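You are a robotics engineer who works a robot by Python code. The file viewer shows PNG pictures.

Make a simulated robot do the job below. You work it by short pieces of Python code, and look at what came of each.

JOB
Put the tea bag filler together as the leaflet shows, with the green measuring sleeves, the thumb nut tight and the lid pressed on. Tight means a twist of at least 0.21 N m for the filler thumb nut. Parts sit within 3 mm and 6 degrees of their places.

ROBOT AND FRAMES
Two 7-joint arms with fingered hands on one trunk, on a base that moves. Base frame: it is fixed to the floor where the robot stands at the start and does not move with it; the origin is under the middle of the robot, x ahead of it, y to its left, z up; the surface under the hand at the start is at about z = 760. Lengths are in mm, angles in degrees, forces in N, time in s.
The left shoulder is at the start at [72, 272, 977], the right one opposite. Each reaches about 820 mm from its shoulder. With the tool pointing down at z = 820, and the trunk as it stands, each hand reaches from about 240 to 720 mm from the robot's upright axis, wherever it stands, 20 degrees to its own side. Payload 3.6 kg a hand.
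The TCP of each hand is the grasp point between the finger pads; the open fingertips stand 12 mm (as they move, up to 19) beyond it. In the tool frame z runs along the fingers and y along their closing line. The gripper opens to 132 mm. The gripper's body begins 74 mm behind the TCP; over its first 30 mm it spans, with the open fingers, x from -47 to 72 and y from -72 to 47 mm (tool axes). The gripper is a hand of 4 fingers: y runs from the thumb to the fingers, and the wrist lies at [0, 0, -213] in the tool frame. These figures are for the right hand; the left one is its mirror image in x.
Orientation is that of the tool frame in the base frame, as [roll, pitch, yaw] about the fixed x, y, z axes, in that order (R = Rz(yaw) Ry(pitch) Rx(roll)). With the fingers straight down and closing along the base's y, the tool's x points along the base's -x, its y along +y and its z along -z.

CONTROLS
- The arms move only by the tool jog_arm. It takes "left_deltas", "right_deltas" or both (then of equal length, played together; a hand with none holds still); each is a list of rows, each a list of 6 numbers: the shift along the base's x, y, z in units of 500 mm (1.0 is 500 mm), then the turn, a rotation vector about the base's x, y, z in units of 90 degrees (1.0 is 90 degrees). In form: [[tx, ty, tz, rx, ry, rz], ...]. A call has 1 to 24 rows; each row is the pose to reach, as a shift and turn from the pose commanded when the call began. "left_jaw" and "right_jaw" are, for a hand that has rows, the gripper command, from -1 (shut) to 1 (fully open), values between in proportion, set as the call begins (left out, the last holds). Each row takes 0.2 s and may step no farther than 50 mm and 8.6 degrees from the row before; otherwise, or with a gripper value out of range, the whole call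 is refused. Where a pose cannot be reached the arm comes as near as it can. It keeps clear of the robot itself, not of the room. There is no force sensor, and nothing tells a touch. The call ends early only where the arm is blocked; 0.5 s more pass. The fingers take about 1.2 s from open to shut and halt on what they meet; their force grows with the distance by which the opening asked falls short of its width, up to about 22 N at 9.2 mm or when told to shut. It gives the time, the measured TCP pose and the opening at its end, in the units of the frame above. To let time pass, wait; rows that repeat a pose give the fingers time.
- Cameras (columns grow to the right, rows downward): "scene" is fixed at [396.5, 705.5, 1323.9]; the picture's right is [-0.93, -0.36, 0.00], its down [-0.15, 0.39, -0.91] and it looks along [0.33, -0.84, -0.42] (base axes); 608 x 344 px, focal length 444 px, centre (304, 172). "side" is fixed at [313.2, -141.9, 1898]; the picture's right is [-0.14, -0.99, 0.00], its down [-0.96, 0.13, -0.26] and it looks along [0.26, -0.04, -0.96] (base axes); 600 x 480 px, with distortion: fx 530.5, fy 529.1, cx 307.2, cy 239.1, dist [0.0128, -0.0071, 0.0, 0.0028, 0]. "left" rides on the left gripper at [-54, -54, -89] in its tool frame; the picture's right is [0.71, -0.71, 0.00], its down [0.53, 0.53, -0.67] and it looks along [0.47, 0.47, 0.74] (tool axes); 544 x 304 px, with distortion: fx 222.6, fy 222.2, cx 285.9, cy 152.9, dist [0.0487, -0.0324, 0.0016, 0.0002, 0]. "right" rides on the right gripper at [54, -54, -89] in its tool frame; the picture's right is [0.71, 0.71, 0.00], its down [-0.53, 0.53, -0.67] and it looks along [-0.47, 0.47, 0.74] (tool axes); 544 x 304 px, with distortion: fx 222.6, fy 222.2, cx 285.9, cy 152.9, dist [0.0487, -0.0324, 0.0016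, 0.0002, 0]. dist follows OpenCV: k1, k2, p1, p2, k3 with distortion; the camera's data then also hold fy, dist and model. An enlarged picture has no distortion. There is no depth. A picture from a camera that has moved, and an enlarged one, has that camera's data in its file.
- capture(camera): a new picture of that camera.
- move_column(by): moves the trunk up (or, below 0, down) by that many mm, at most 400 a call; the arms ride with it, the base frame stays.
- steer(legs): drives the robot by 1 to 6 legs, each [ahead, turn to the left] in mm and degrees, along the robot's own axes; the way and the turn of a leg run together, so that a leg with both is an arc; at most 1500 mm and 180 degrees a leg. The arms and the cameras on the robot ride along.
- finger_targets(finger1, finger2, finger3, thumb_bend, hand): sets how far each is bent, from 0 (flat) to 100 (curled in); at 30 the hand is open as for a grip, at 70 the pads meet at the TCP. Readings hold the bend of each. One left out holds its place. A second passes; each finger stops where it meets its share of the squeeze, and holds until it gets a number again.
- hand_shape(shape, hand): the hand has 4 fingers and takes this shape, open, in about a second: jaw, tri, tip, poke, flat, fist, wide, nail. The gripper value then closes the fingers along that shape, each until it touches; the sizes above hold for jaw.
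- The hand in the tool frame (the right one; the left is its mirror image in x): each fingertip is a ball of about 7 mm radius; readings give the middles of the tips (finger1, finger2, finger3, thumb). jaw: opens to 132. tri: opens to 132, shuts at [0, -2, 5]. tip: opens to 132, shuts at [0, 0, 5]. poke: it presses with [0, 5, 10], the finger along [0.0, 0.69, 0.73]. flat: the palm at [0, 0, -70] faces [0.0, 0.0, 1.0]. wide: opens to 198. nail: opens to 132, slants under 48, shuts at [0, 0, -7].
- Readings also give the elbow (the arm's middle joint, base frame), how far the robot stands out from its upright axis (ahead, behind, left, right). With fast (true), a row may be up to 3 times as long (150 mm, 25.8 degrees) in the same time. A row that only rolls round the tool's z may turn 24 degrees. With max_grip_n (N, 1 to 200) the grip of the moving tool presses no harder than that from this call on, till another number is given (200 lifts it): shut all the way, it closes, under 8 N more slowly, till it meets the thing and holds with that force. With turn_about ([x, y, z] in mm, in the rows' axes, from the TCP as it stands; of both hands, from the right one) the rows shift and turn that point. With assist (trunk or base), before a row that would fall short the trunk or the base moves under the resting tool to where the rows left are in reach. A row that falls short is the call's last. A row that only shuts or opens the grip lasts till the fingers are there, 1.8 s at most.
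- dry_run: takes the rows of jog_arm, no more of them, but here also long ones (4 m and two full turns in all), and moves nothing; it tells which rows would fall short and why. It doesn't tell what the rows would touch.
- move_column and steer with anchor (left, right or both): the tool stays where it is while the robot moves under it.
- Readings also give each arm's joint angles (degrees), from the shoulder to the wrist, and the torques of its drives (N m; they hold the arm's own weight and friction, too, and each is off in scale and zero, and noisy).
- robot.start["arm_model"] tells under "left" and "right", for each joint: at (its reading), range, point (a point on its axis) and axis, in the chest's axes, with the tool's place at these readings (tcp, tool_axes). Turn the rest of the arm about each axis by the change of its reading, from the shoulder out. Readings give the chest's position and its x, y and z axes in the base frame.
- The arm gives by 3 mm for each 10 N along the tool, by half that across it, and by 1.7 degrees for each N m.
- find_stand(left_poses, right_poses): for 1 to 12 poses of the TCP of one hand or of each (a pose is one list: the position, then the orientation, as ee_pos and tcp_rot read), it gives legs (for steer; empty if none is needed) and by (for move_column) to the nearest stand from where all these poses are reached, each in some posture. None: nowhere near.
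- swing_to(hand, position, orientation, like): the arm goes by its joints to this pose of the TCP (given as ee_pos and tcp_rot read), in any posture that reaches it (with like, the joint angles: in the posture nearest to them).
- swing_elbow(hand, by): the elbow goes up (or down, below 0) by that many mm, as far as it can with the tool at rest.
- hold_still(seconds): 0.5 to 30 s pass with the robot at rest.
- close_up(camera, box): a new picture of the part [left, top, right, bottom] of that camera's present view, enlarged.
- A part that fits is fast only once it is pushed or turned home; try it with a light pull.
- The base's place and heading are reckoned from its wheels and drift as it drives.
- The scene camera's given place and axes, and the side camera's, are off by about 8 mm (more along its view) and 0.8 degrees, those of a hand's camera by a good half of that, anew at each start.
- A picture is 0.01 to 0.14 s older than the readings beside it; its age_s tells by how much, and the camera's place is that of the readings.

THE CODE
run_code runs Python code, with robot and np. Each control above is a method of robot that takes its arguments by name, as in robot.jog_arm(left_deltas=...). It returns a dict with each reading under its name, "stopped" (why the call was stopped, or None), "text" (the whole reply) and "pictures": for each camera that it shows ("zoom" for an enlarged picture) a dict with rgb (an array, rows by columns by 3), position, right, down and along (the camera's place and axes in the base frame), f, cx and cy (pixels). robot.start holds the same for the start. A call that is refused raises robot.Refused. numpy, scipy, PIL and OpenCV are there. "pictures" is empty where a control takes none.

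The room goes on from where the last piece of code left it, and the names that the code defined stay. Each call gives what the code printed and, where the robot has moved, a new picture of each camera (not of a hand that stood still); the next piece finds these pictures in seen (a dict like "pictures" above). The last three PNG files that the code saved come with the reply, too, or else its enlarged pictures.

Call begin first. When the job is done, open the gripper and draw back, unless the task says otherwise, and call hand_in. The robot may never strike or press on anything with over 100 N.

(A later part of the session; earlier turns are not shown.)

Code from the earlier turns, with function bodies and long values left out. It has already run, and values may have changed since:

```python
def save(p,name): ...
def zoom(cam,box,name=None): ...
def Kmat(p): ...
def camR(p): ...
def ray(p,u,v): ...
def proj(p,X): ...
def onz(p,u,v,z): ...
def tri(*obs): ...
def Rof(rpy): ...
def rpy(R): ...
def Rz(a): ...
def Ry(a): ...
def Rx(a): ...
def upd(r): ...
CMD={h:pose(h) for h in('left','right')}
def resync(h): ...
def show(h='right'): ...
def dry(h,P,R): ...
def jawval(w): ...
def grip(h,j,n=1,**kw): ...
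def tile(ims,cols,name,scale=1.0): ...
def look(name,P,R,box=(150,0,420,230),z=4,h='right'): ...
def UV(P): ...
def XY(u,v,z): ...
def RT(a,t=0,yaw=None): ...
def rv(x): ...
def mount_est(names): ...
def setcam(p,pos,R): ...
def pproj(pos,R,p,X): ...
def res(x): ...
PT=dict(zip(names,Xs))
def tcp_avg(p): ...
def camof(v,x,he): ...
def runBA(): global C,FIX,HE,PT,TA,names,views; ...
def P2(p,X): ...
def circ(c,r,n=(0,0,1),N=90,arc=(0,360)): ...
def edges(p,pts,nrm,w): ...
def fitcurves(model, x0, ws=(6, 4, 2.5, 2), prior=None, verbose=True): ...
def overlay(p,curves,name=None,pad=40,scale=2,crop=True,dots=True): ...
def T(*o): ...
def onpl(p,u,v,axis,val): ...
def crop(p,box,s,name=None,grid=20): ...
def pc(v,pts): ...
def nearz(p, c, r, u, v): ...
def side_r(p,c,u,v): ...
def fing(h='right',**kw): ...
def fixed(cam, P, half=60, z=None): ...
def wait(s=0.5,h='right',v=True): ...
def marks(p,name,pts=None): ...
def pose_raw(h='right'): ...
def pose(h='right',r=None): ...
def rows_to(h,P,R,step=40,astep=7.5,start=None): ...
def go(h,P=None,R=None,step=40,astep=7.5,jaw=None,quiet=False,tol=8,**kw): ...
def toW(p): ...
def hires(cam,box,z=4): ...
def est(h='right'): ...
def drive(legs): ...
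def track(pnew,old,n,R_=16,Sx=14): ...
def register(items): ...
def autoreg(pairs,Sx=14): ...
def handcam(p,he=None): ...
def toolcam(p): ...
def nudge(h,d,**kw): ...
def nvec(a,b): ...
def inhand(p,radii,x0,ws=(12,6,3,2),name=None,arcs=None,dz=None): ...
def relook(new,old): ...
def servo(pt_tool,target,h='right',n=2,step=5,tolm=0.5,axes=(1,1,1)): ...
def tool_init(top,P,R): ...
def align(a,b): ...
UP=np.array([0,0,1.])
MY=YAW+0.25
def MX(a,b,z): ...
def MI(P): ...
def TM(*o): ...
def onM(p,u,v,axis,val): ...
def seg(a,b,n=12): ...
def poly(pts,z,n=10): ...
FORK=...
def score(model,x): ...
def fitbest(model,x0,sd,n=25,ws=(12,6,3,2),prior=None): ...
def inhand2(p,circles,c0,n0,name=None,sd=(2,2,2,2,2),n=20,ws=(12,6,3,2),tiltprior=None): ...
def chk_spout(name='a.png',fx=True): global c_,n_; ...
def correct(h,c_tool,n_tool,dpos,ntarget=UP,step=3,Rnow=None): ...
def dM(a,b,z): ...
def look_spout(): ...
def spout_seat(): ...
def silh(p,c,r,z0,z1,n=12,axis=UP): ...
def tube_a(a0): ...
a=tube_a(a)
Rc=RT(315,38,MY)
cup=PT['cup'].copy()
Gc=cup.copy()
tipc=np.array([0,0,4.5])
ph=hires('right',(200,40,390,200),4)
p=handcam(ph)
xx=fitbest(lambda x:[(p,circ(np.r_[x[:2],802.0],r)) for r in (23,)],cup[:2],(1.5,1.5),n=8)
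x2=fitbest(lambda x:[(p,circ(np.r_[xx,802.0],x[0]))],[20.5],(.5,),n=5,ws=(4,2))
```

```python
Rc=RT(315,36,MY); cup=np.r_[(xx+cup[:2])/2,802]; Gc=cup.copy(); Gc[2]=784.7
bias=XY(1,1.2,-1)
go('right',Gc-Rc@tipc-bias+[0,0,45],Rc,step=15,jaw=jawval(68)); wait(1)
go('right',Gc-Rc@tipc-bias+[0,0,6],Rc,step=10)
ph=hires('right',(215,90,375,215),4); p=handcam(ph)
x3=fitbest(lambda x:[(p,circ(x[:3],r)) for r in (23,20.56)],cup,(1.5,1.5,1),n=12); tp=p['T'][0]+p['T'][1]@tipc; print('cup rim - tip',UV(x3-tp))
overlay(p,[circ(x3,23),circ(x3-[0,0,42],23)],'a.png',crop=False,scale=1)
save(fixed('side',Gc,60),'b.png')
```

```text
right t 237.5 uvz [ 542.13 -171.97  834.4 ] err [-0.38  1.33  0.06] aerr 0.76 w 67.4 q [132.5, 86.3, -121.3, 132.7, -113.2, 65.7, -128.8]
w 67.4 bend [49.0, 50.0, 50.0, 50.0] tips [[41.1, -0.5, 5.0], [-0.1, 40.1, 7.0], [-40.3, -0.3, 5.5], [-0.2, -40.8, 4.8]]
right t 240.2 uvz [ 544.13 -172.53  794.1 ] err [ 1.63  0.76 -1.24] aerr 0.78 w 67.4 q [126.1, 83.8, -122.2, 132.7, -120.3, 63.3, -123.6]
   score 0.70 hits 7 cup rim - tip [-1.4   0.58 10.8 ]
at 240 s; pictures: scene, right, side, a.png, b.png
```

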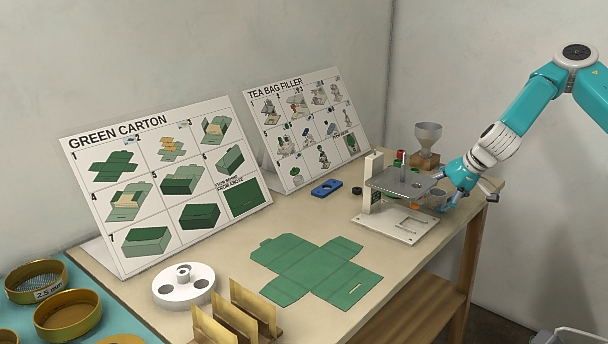

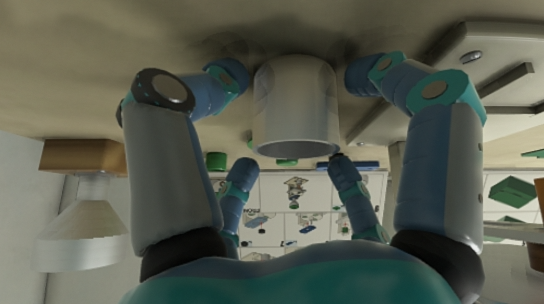

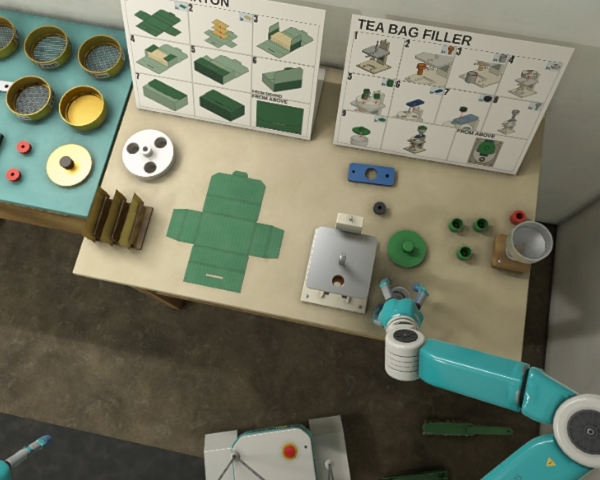

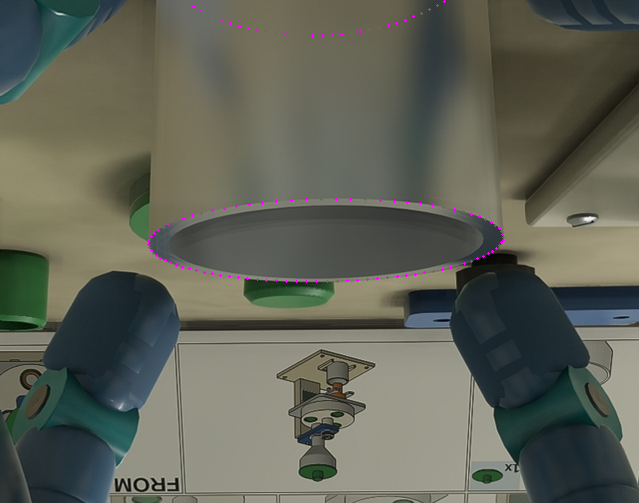

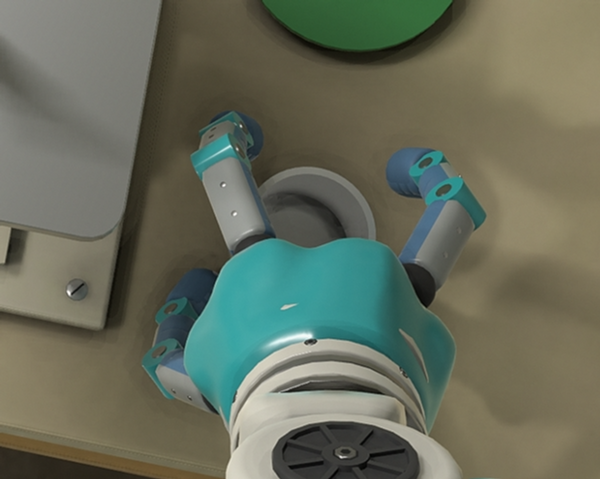

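```python
nudge('right',XY(-1.4,0.6,0),jaw=jawval(59)); wait(1)
nudge('right',[0,0,-7],step=3)
grip('right',-1,max_grip_n=7); wait(1)
ph=hires('right',(215,90,375,215),4); P,R=tcp_avg(ph); c_,n_=tool_init(x3,P,R)
c_,n_=inhand2(ph,[(23,0),(20.56,0)],c_,n_); print('axis',UV(R@n_)*57.3,'rim',UV(P+R@c_))
nudge('right',[0,0,20],step=6); wait(.5)
ph=hires('right',(215,90,375,215),4); P,R=tcp_avg(ph); c_,n_=inhand2(ph,[(23,0),(20.56,0)],c_,n_,name='a.png'); print('axis',UV(R@n_)*57.3,'rim',UV(P+R@c_))
save(fixed('scene',Gc+[0,0,25],50),'b.png')
```

```text
right t 240.9 uvz [ 543.71 -172.25  795.4 ] err [2.61 0.44 0.06] aerr 0.78 w 59.2 q [126.2, 83.8, -122.1, 133.0, -120.4, 63.5, -123.3]
w 59.7 bend [52.0, 52.0, 52.0, 51.0] tips [[36.7, -0.6, 5.5], [0.2, 35.9, 4.8], [-36.1, -0.6, 5.1], [-0.1, -36.0, 4.8]]
right t 242.7 uvz [ 543.89 -171.56  787.6 ] err [ 2.79  1.14 -0.74] aerr 0.78 w 59.7 q [124.9, 83.3, -122.3, 132.9, -121.8, 63.1, -122.3]
right width 47.6 bend [57.0, 57.0, 56.0, 55.0] tips [[29.0, 0.7, 4.8], [-0.4, 29.2, 5.1], [-30.9, -0.6, 5.0], [-0.4, -29.4, 5.2]]
w 47.0 bend [57.0, 57.0, 56.0, 55.0] tips [[29.0, 0.7, 4.8], [-0.4, 29.2, 5.1], [-30.9, -0.6, 5.0], [-0.4, -29.4, 5.2]]
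   score 0.85 hits 6 in tool [ -7.75   6.94 -11.1 ] n [-0.4   0.39 -0.83]
axis [-1.55 -0.57 57.28] rim [ 545.15 -172.85  802.4 ]
right t 246.0 uvz [ 543.07 -171.63  808.5 ] err [1.97 1.06 0.16] aerr 0.91 w 47.0 q [127.7, 84.8, -121.0, 132.9, -117.7, 64.5, -125.5]
w 47.0 bend [57.0, 57.0, 56.0, 55.0] tips [[29.0, 0.7, 4.8], [-0.4, 29.2, 5.1], [-30.9, -0.6, 5.0], [-0.4, -29.4, 5.2]]
   score 0.78 hits 8 in tool [ -7.69   6.77 -11.09] n [-0.39  0.38 -0.83]
axis [-1.99 -0.78 57.26] rim [ 545.05 -172.62  822.85]
at 247 s; pictures: scene, right, side, a.png, b.png
```

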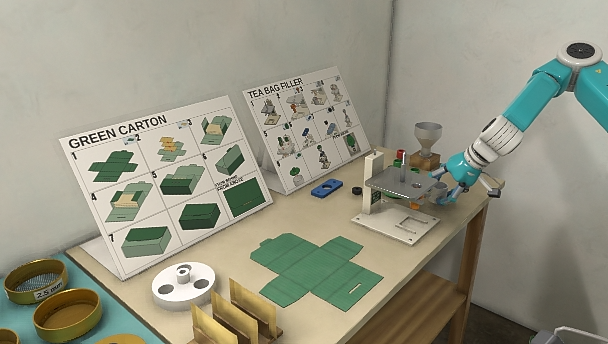

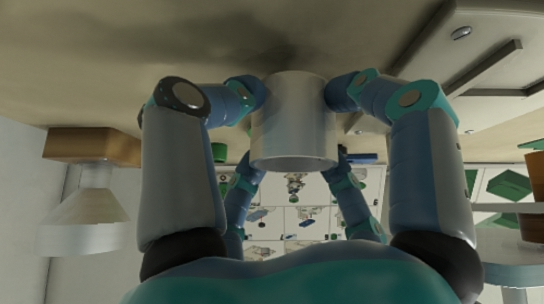

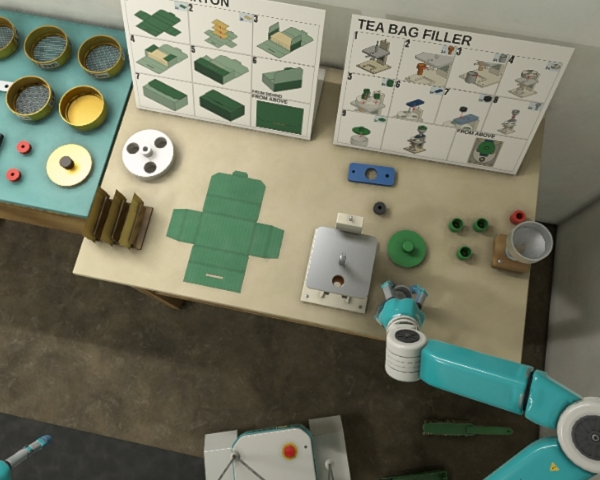

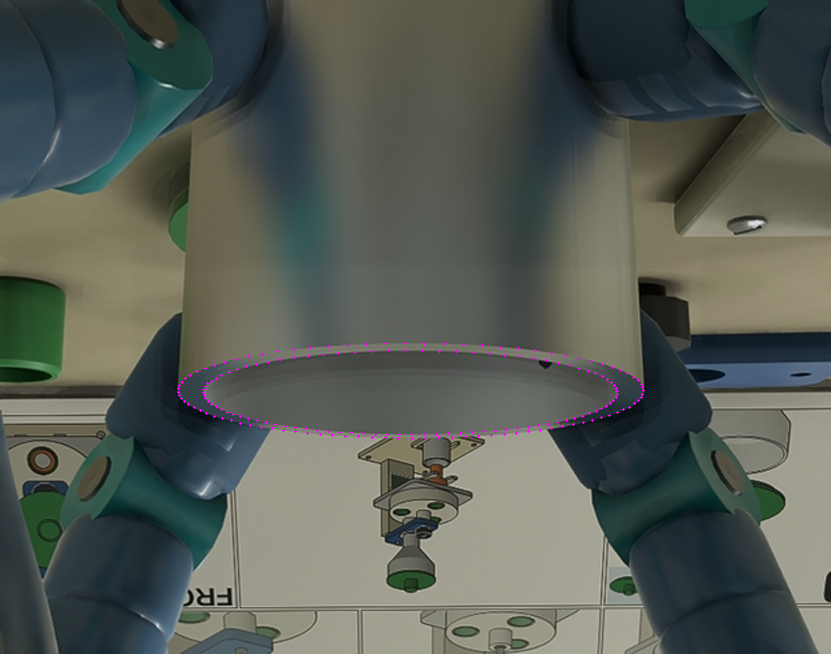

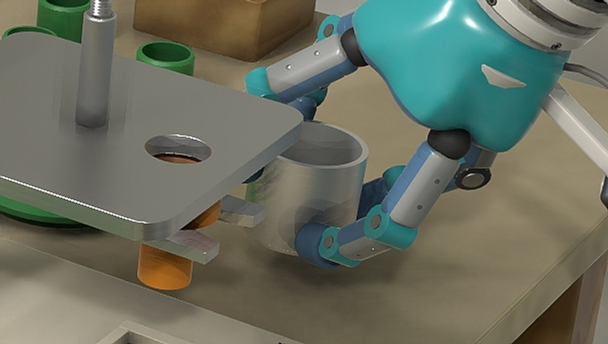

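```python
Rc2=align(R@n_,UP)@CMD['right'][1]; b2=XY(2,1,0)
for uv in [(490,-165),(478,-120),(475,-41)]:
    go('right',XY(*uv,818)-Rc2@c_-b2,Rc2,step=15)
go('right',MX(-90,0,812)-Rc2@c_-b2,Rc2,step=6)
UG=poly([(-5,-30.5),(-59.5,-30.5),(-59.5,-27),(-48,-23.8),(-12,-23.8),(-12,23.8),(-48,23.8),(-59.5,27),(-59.5,30.5),(-5,30.5)],772.5)
def chk_cup():
    global c_,n_
    ph=hires('right',(200,60,390,215),4); c_,n_=inhand2(ph,[(23,0),(20.56,0)],c_,n_,n=12,sd=(1,)*5); p=handcam(ph);P,R=p['T']
    print('axis',Rz(-MY)@R@n_*57.3,'rim',MI(P+R@c_),'bottom',MI(P+R@(c_-42*n_)))
    cs=[circ(P+R@c_,23,R@n_,N=40),circ(P+R@(c_-42*n_),23,R@n_,N=40)]
    overlay(p,UG+FORK+cs,'a.png',crop=False,scale=1.2)
    tile([overlay(fixed(k,MX(-65,0,815),55),cs+UG,crop=False,scale=1.3) for k in('scene','side')],2,'b.png')
chk_cup()
```

```text
right t 247.8 uvz [ 487.99 -165.55  803.  ] err [ 2.26  0.02 -0.08] aerr 0.58 w 48.1 q [129.9, 83.7, -121.3, 142.5, -117.5, 69.5, -117.2]
right t 249.1 uvz [ 475.44 -120.45  802.8 ] err [ 1.71  0.12 -0.28] aerr 0.58 w 48.2 q [128.7, 72.9, -116.8, 140.9, -114.4, 71.7, -108.7]
right t 250.8 uvz [473.53 -41.26 802.1 ] err [ 2.8   0.31 -0.98] aerr 0.58 w 48.4 q [128.3, 56.2, -111.6, 131.1, -108.3, 72.5, -102.7]
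right t 251.9 uvz [485.05 -41.74 797.6 ] err [ 1.62 -0.11  0.52] aerr 0.72 w 48.7 q [127.0, 56.6, -112.3, 129.3, -109.5, 71.4, -104.4]
   score 0.80 hits 12 in tool [ -7.29   6.87 -11.31] n [-0.38  0.38 -0.84]
axis [-1.13  0.68 57.28] rim [-89.92  -1.07 811.81] bottom [-89.09  -1.56 769.82]
at 252 s; pictures: scene, right, side, a.png, b.png
```

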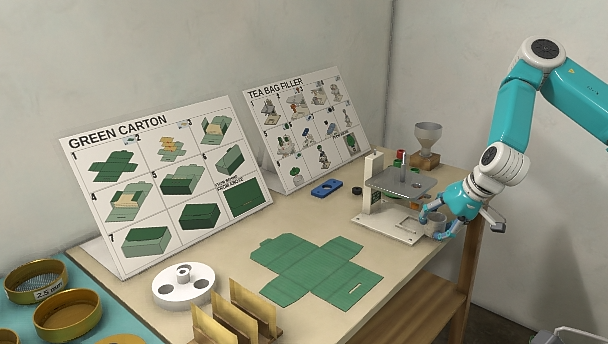

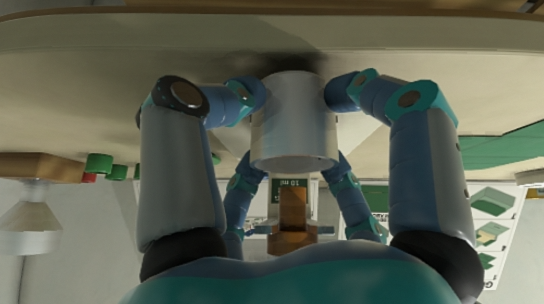

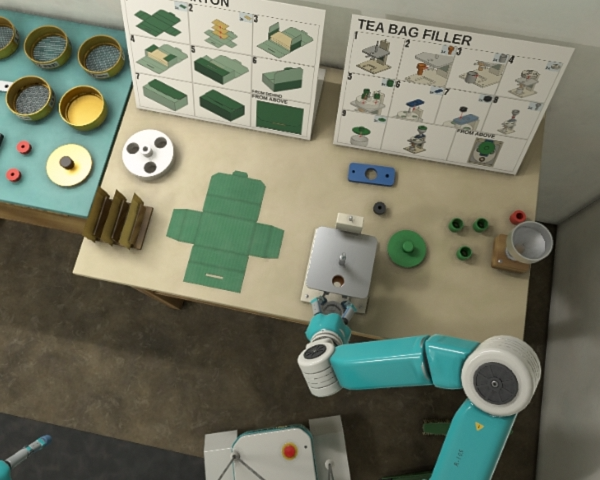

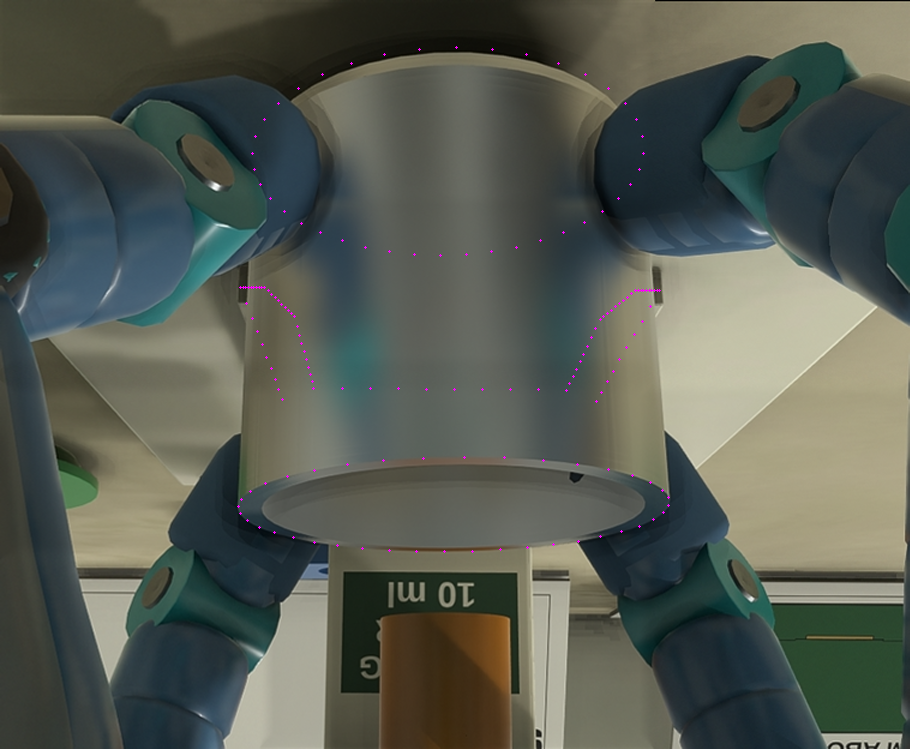

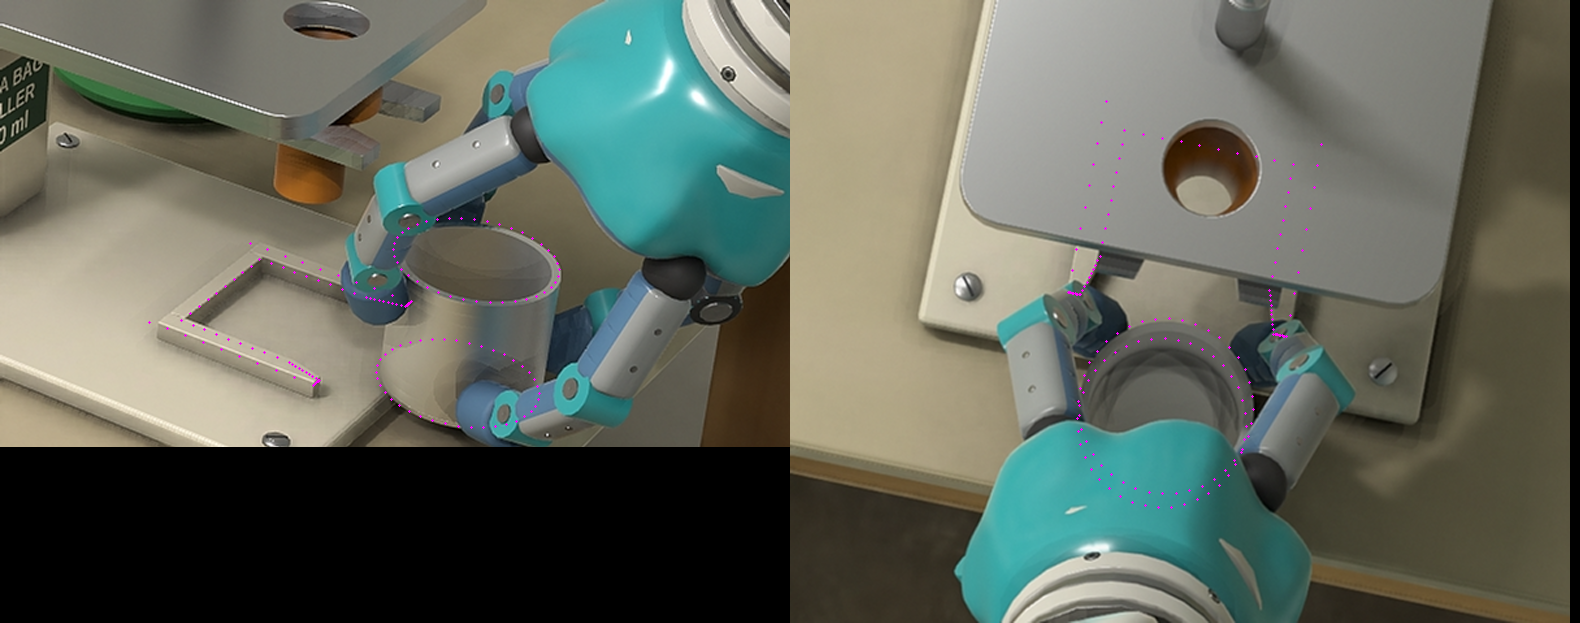

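```python
nudge('right',dM(14,1,0.7),step=3,quiet=True)
nudge('right',dM(13,0,0),step=3); wait(.5)
chk_cup()
```

```text
right t 254.9 uvz [511.85 -40.75 797.6 ] err [ 1.43 -0.24 -0.18] aerr 0.67 w 48.3 q [126.6, 57.2, -113.5, 124.5, -109.2, 68.8, -109.3]
w 48.8 bend [57.0, 57.0, 56.0, 55.0] tips [[28.0, 0.2, 4.8], [-0.2, 29.7, 4.5], [-29.8, 0.5, 4.2], [-0.4, -29.7, 3.0]]
   score 0.75 hits 10 in tool [ -7.37   6.88 -11.37] n [-0.38  0.38 -0.84]
axis [-1.28  0.51 57.28] rim [-63.33  -0.24 812.59] bottom [-62.4   -0.61 770.61]
at 255 s; pictures: scene, right, side, a.png, b.png
```

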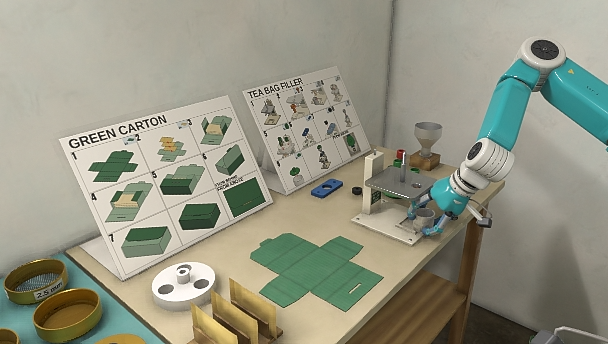

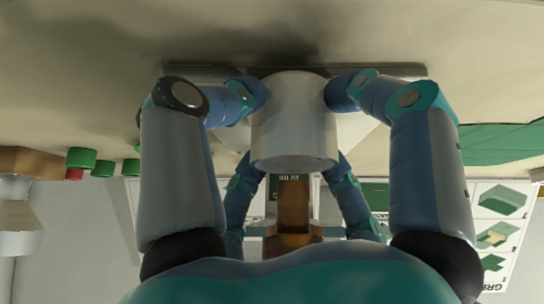

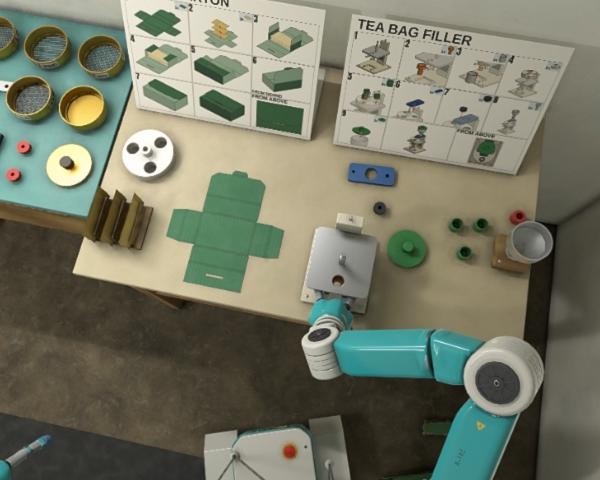

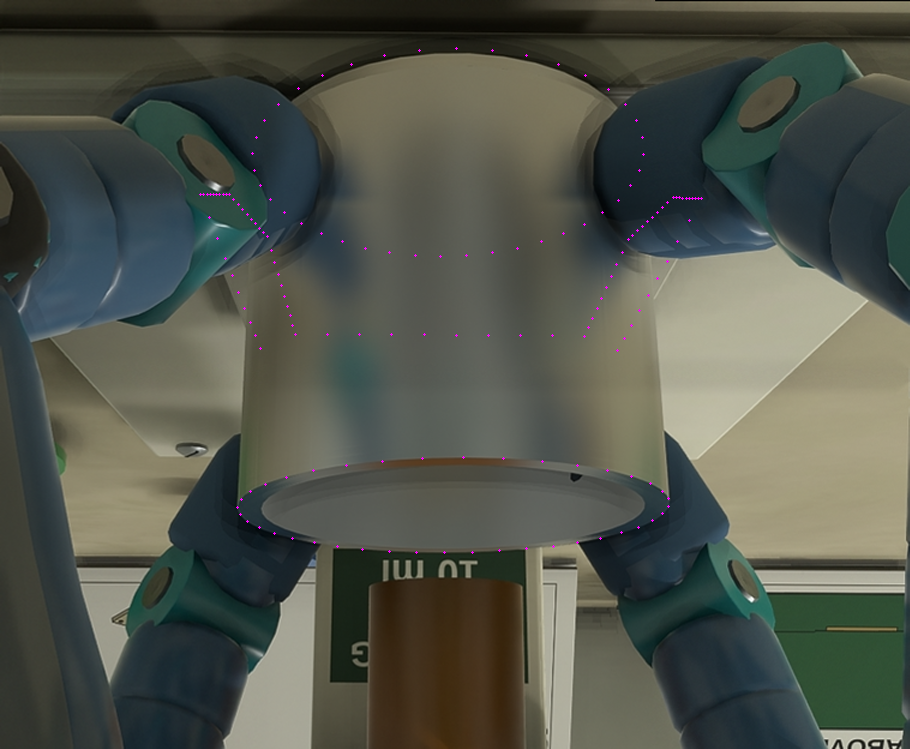

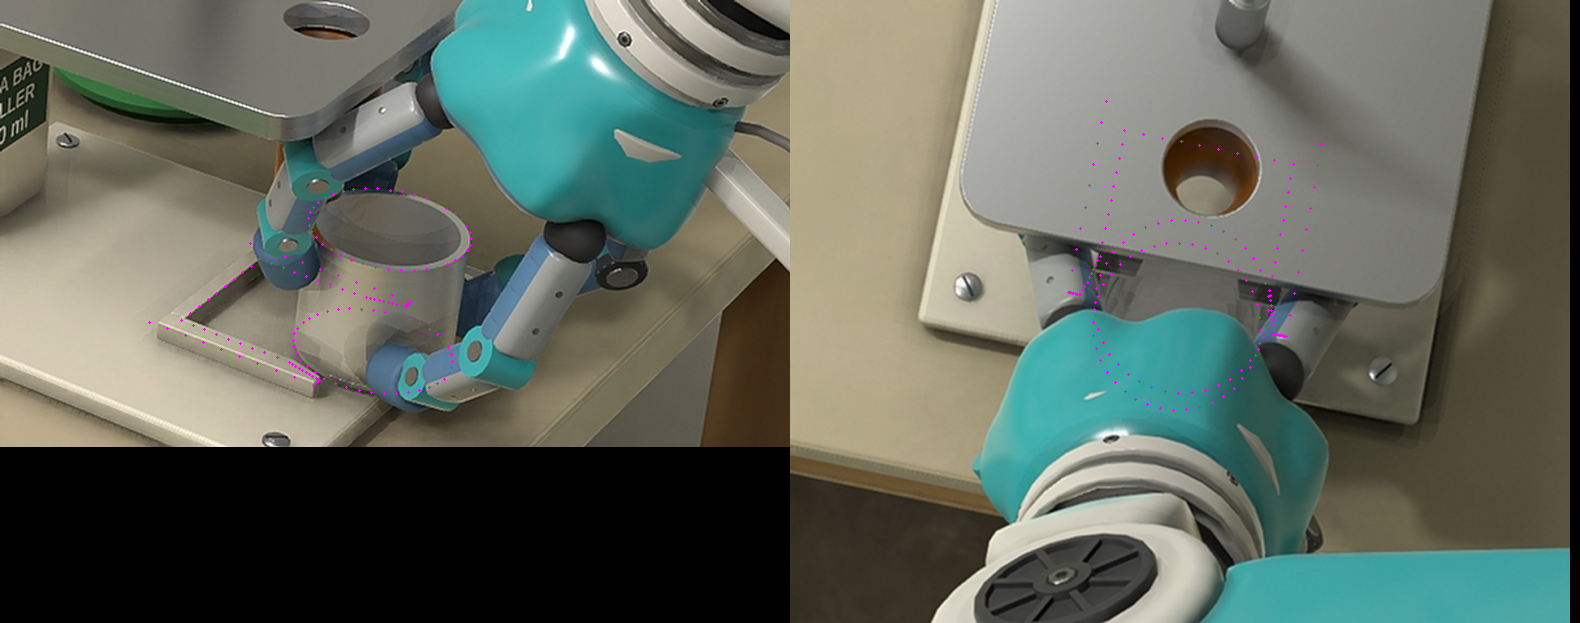

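```python
nudge('right',dM(0,0,-2.6),step=1.5); wait(.5)
grip('right',jawval(62)); grip('right',jawval(78)); wait(.5)
nudge('right',dM(-12,0,3),step=4,quiet=True)
nudge('right',dM(-45,0,20),step=8)
def cup_seat(a0):
    qs=[fixed(k,MX(-50,0,800),50) for k in('scene','side')]
    mod=lambda x:[(qs[0],circ(MX(x[0],0,x[1]),r)) for r in(23,20.56)]
    x=fitbest(mod,[a0,808.5],(2,1),n=12,ws=(6,3,2)); print('cup a,z',x)
    tile([overlay(q,[circ(MX(x[0],0,x[1]),23,N=40)]+UG,crop=False,scale=1.4) for q in qs],2,'b.png'); return x[0]
a=cup_seat(-63)
```

```text
right t 256.3 uvz [512.38 -41.95 795.7 ] err [ 1.96 -1.43  0.52] aerr 0.67 w 48.6 q [126.4, 57.1, -113.6, 124.4, -109.5, 68.7, -109.3]
w 48.6 bend [57.0, 57.0, 56.0, 55.0] tips [[28.0, 0.2, 4.8], [-0.2, 29.7, 4.5], [-29.8, 0.5, 4.2], [-0.4, -29.7, 3.0]]
right width 61.9 bend [51.0, 52.0, 52.0, 51.0] tips [[38.6, 0.4, 5.6], [-0.2, 37.3, 5.1], [-36.9, 0.1, 5.1], [0.3, -37.4, 5.7]]
right width 77.4 bend [47.0, 47.0, 46.0, 46.0] tips [[44.7, -0.1, 3.9], [0.1, 44.8, 5.6], [-46.1, 0.0, 5.0], [-0.5, -46.4, 5.1]]
w 77.8 bend [47.0, 47.0, 46.0, 46.0] tips [[44.7, -0.1, 3.9], [0.1, 44.8, 5.6], [-47.0, -0.1, 5.9], [-0.5, -46.4, 5.1]]
right t 262.5 uvz [457.08 -39.44 817.5 ] err [ 3.66  1.32 -0.68] aerr 0.60 w 77.6 q [130.7, 56.5, -109.9, 133.4, -105.2, 74.1, -101.8]
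   score 0.57 hits 5 cup a,z [-61.86 810.26]
at 262 s; pictures: scene, right, side, b.png
```

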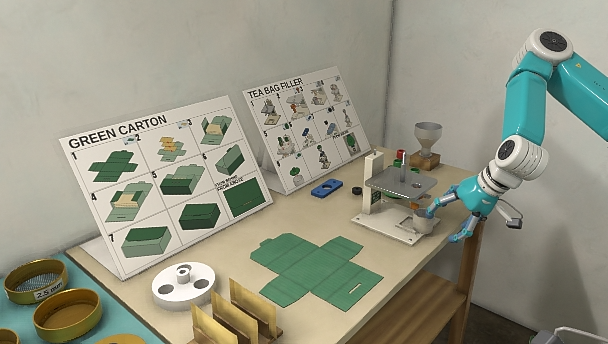

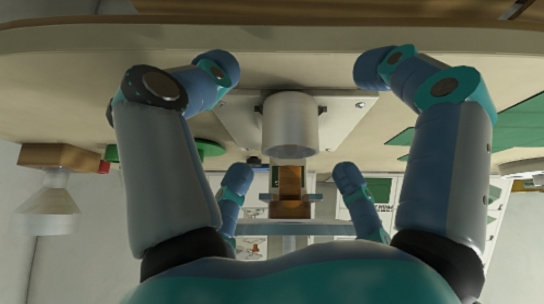

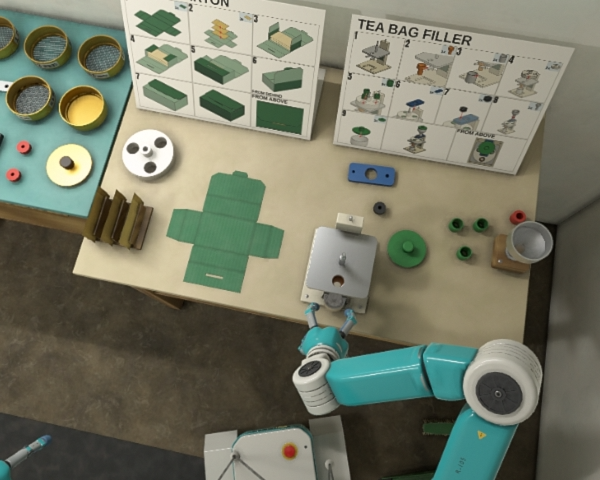

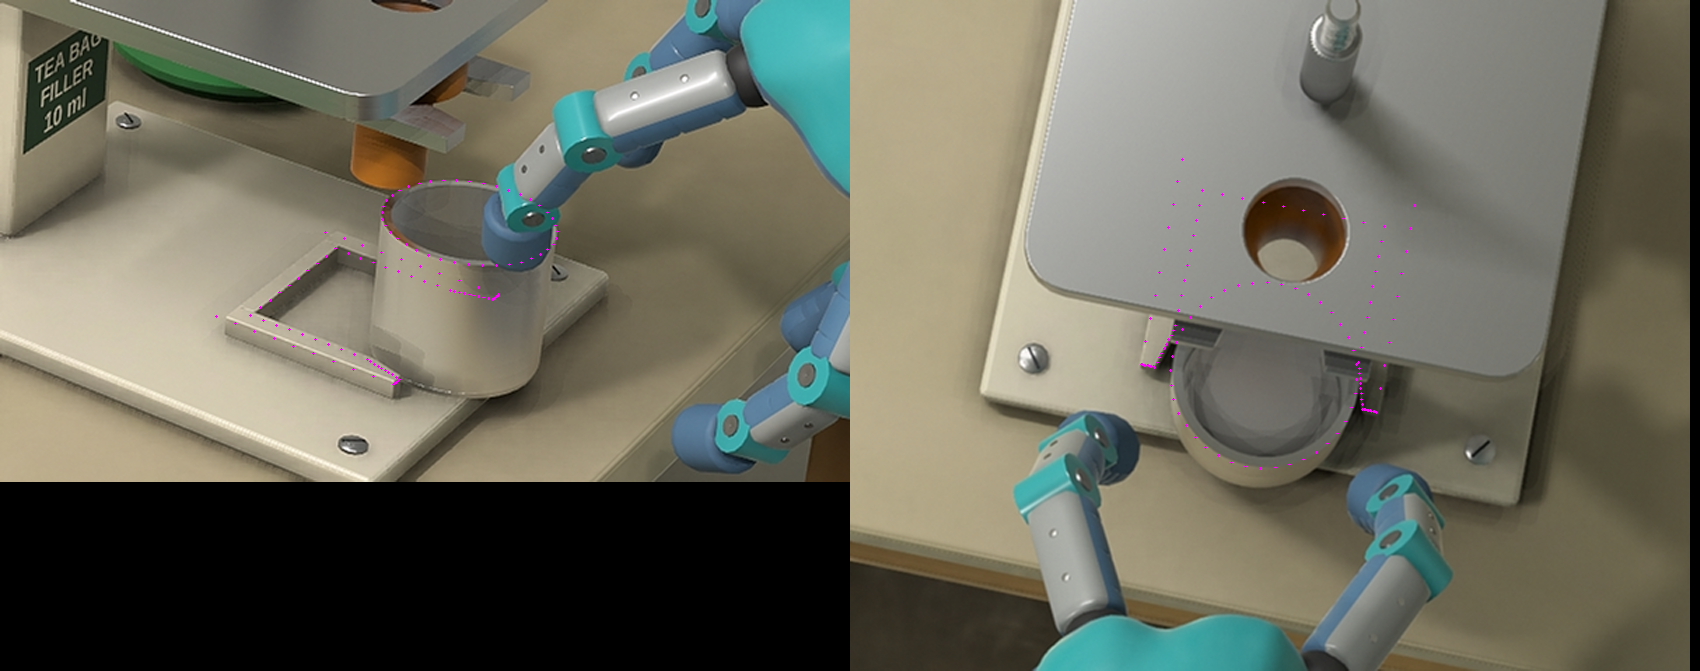

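```python
Rp=RT(315,48,MY); b2=XY(2,0,0.8)
go('right',MX(-122,0,810)-Rp@tipc-b2,Rp,step=10,astep=4,max_grip_n=12)
grip('right',jawval(5)); wait(1)
go('right',MX(-110,0,782)-Rp@tipc-b2,Rp,step=8)
go('right',MX(-97,0,782)-Rp@tipc-b2,Rp,step=4)
def cup_seat(a0):
    qs=[fixed(k,MX(-50,0,800),50) for k in('scene','side')]
    mod=lambda x:[(qs[0],circ(MX(x[0],0,x[1]),r)) for r in(23,20.56)]
    x=fitbest(mod,[a0,810],(3,.5),n=12,ws=(6,3,2)); print('cup a,z',x,'tip',MI(pose()[0]+pose()[1]@tipc))
    tile([overlay(q,[circ(MX(x[0],0,x[1]),23,N=40)]+UG,crop=False,scale=1.4) for q in qs],2,'b.png'); return x[0]
a=cup_seat(a)
nudge('right',dM(15,0,0),step=2.5,quiet=True); a=cup_seat(a+11)
```

```text
right t 264.2 uvz [453.28 -40.68 811.6 ] err [ 2.92  0.54 -0.61] aerr 1.15 w 77.6 q [130.4, 49.4, -113.4, 140.1, -120.0, 83.8, -84.8]
right width 4.5 bend [68.0, 68.0, 68.0, 68.0] tips [[10.1, -0.1, 6.6], [-0.2, 8.4, 5.1], [-8.8, -0.2, 5.5], [0.1, -8.9, 5.4]]
w 4.4 bend [68.0, 68.0, 68.0, 69.0] tips [[10.1, -0.1, 6.6], [-0.5, 10.6, 5.3], [-8.9, 0.4, 5.3], [0.1, -8.9, 5.4]]
right t 268.3 uvz [464.31 -40.7  783.1 ] err [ 1.96  0.47 -1.11] aerr 1.15 w 4.4 q [126.0, 47.9, -115.8, 138.1, -125.6, 83.5, -83.6]
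right t 269.4 uvz [477.97 -40.32 783.5 ] err [ 2.61  0.79 -0.71] aerr 1.19 w 4.4 q [125.7, 49.3, -116.5, 136.1, -126.4, 81.7, -86.0]
   score 0.85 hits 10 cup a,z [-61.78 810.26] tip [-96.43   0.84 780.43]
   score 0.70 hits 2 cup a,z [-47.32 809.92] tip [-81.14  -0.18 780.74]
at 271 s; pictures: scene, right, side, b.png
```

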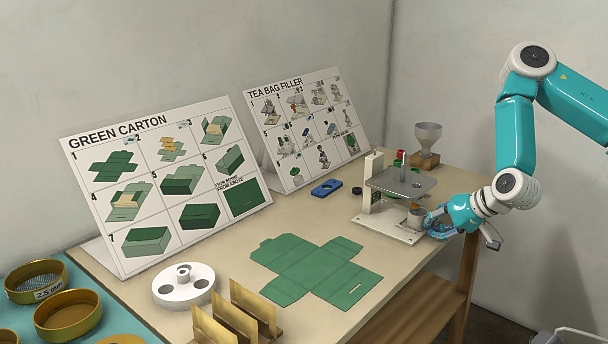

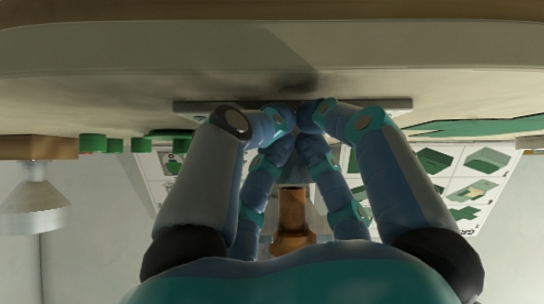

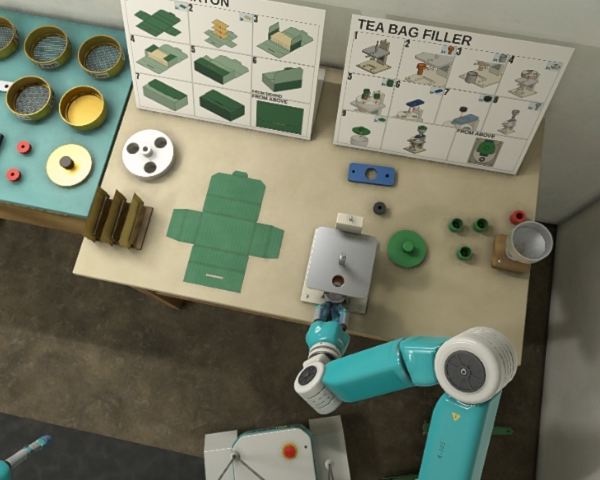

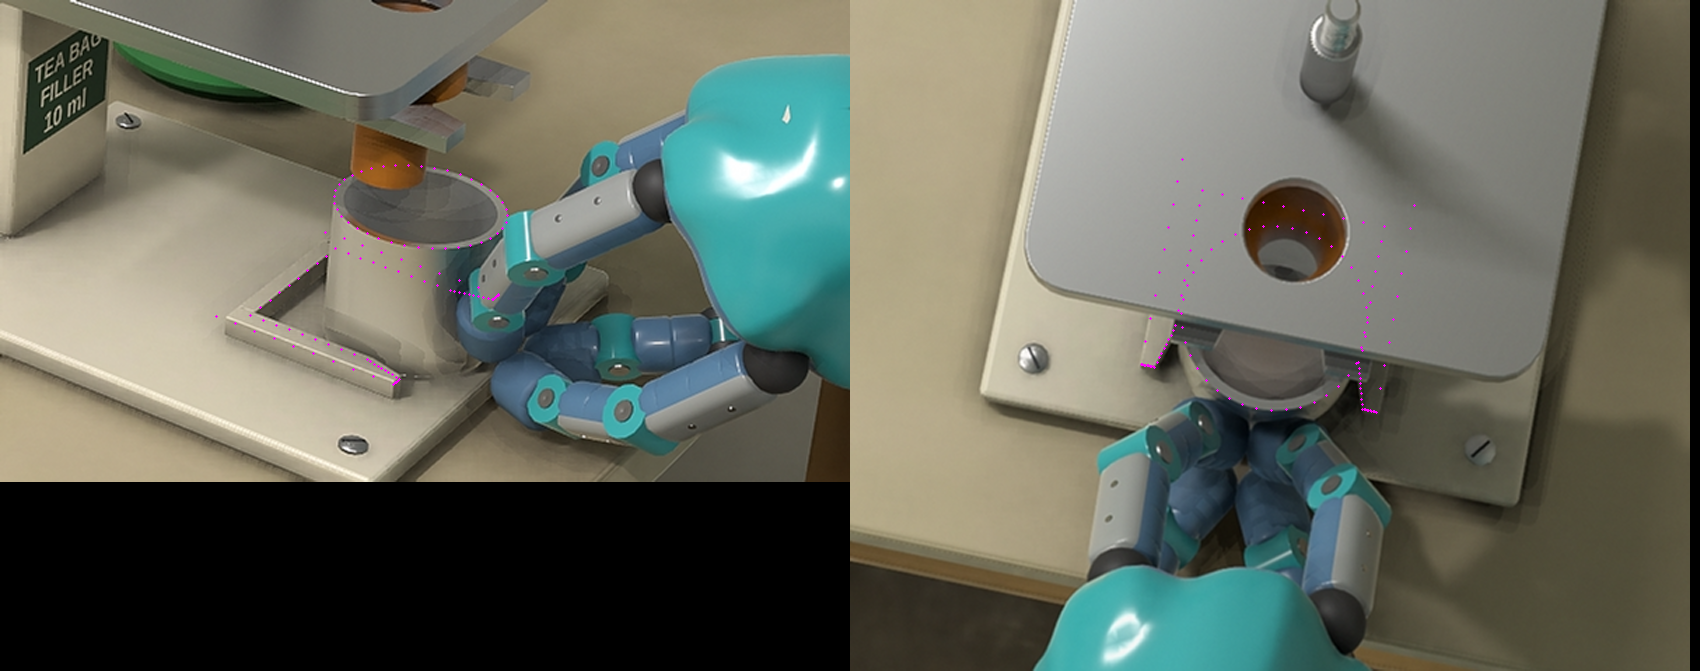

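```python
nudge('right',dM(0,0,2),step=2,quiet=True)
nudge('right',dM(9,0,0),step=2,quiet=True); a=cup_seat(a+9)
for i in range(2):
    a0=a; nudge('right',dM(1.3,0,0),step=1.3,quiet=True); wait(.5,v=False); a=cup_seat(a+.5)
    if a-a0<0.6: break
nudge('right',dM(-35,0,15),step=8); a=cup_seat(a); tube_a(-36.6); a=cup_seat(a)
```

```text
score 0.73 hits 10 cup a,z [-38.98 809.82] tip [-73.13   1.77 782.24]
   score 0.76 hits 7 cup a,z [-37.04 809.79] tip [-70.99  -0.14 781.94]
   score 0.75 hits 6 cup a,z [-35.65 809.83] tip [-69.55   1.53 782.14]
right t 276.2 uvz [469.2 -41.3 800. ] err [ 2.24 -0.16 -1.21] aerr 1.10 w 4.4 q [128.1, 49.7, -115.4, 137.6, -123.4, 82.1, -86.1]
   score 0.76 hits 7 cup a,z [-35.68 809.84] tip [-105.2    -0.1   796.95]
   score 0.95 hits 8 tube a [-37.37]
   score 0.76 hits 9 cup a,z [-35.68 809.84] tip [-105.2    -0.1   796.95]
at 276 s; pictures: scene, right, side, b.png
```

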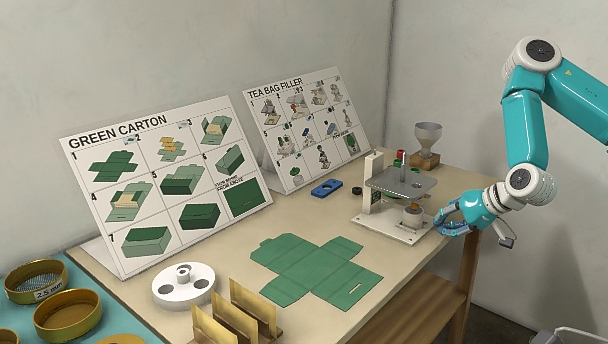

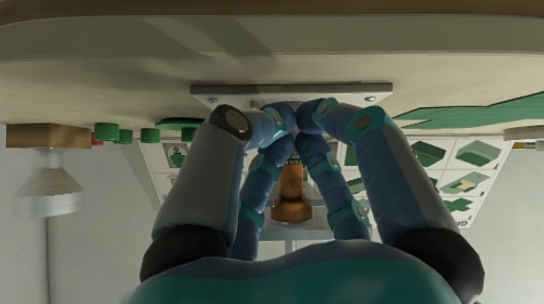

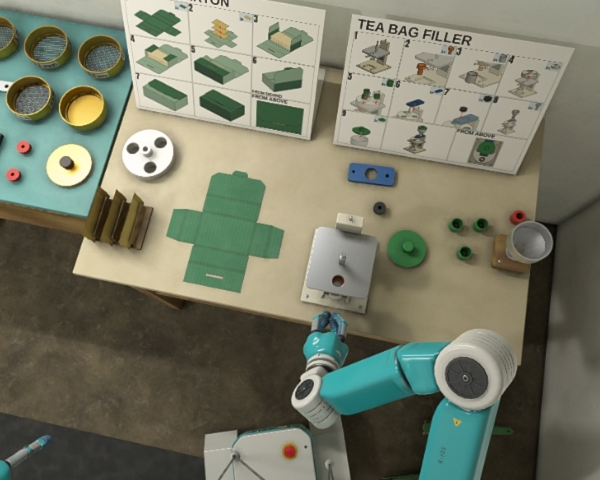

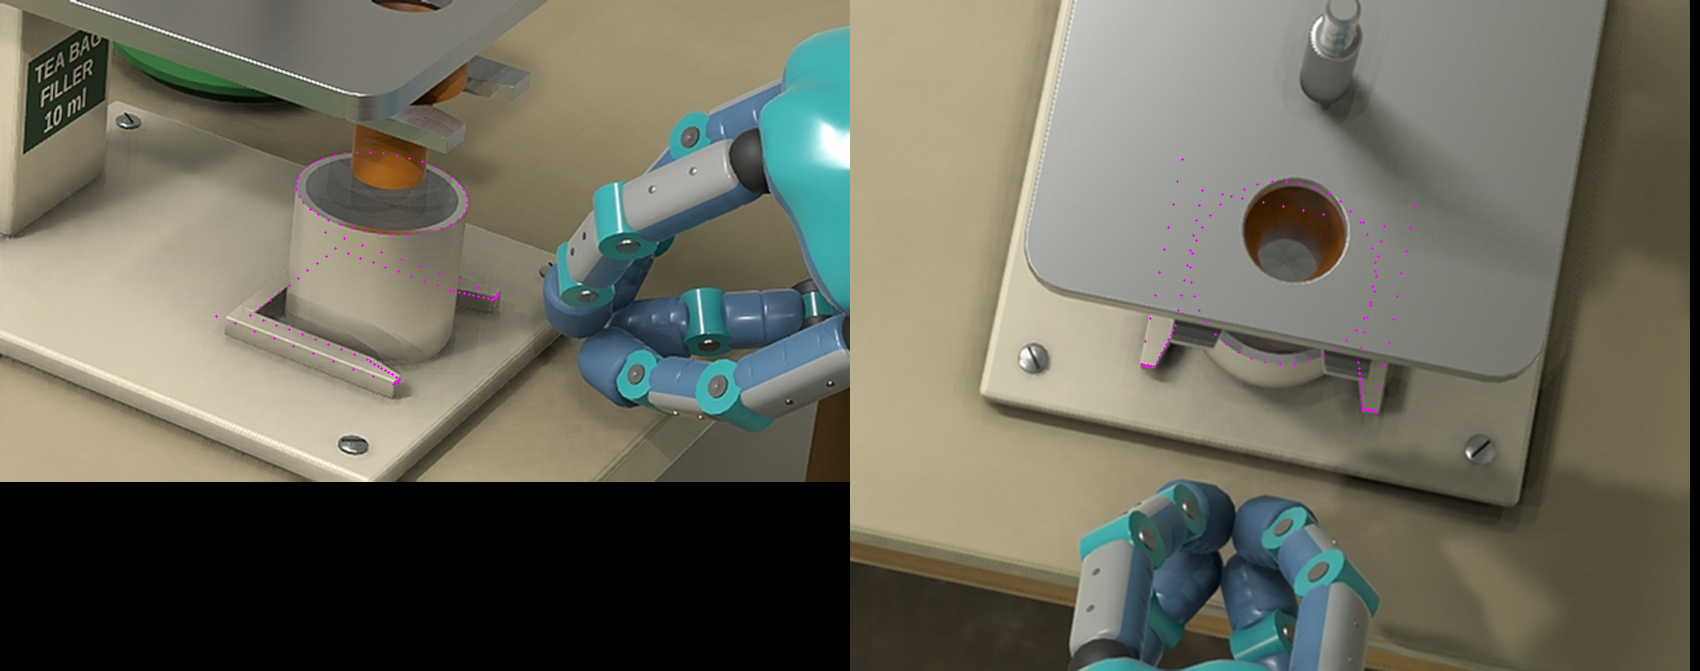

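```python
go('right',XY(440,-60,900),RT(300,25))
go('right',XY(440,-200,1020),RT(225,0),jaw=1)
d0=XY(765,430,790)
ds=fixed('side',d0,75); dc=fixed('scene',d0,75)
save(ds,'a.png');save(dc,'b.png')
```

```text
right t 277.4 uvz [443.35 -60.31 899.3 ] err [ 3.35 -0.31 -0.7 ] aerr 1.15 w 4.4 q [139.9, 67.7, -104.3, 129.0, -81.6, 75.6, -106.4]
right t 279.9 uvz [ 442.71 -199.17 1019.  ] err [ 2.71  0.83 -1.  ] aerr 0.83 w 131.2 q [152.7, 88.3, -109.0, 106.9, -51.6, 102.4, -69.3]
at 280 s; pictures: scene, right, side, a.png, b.png
```

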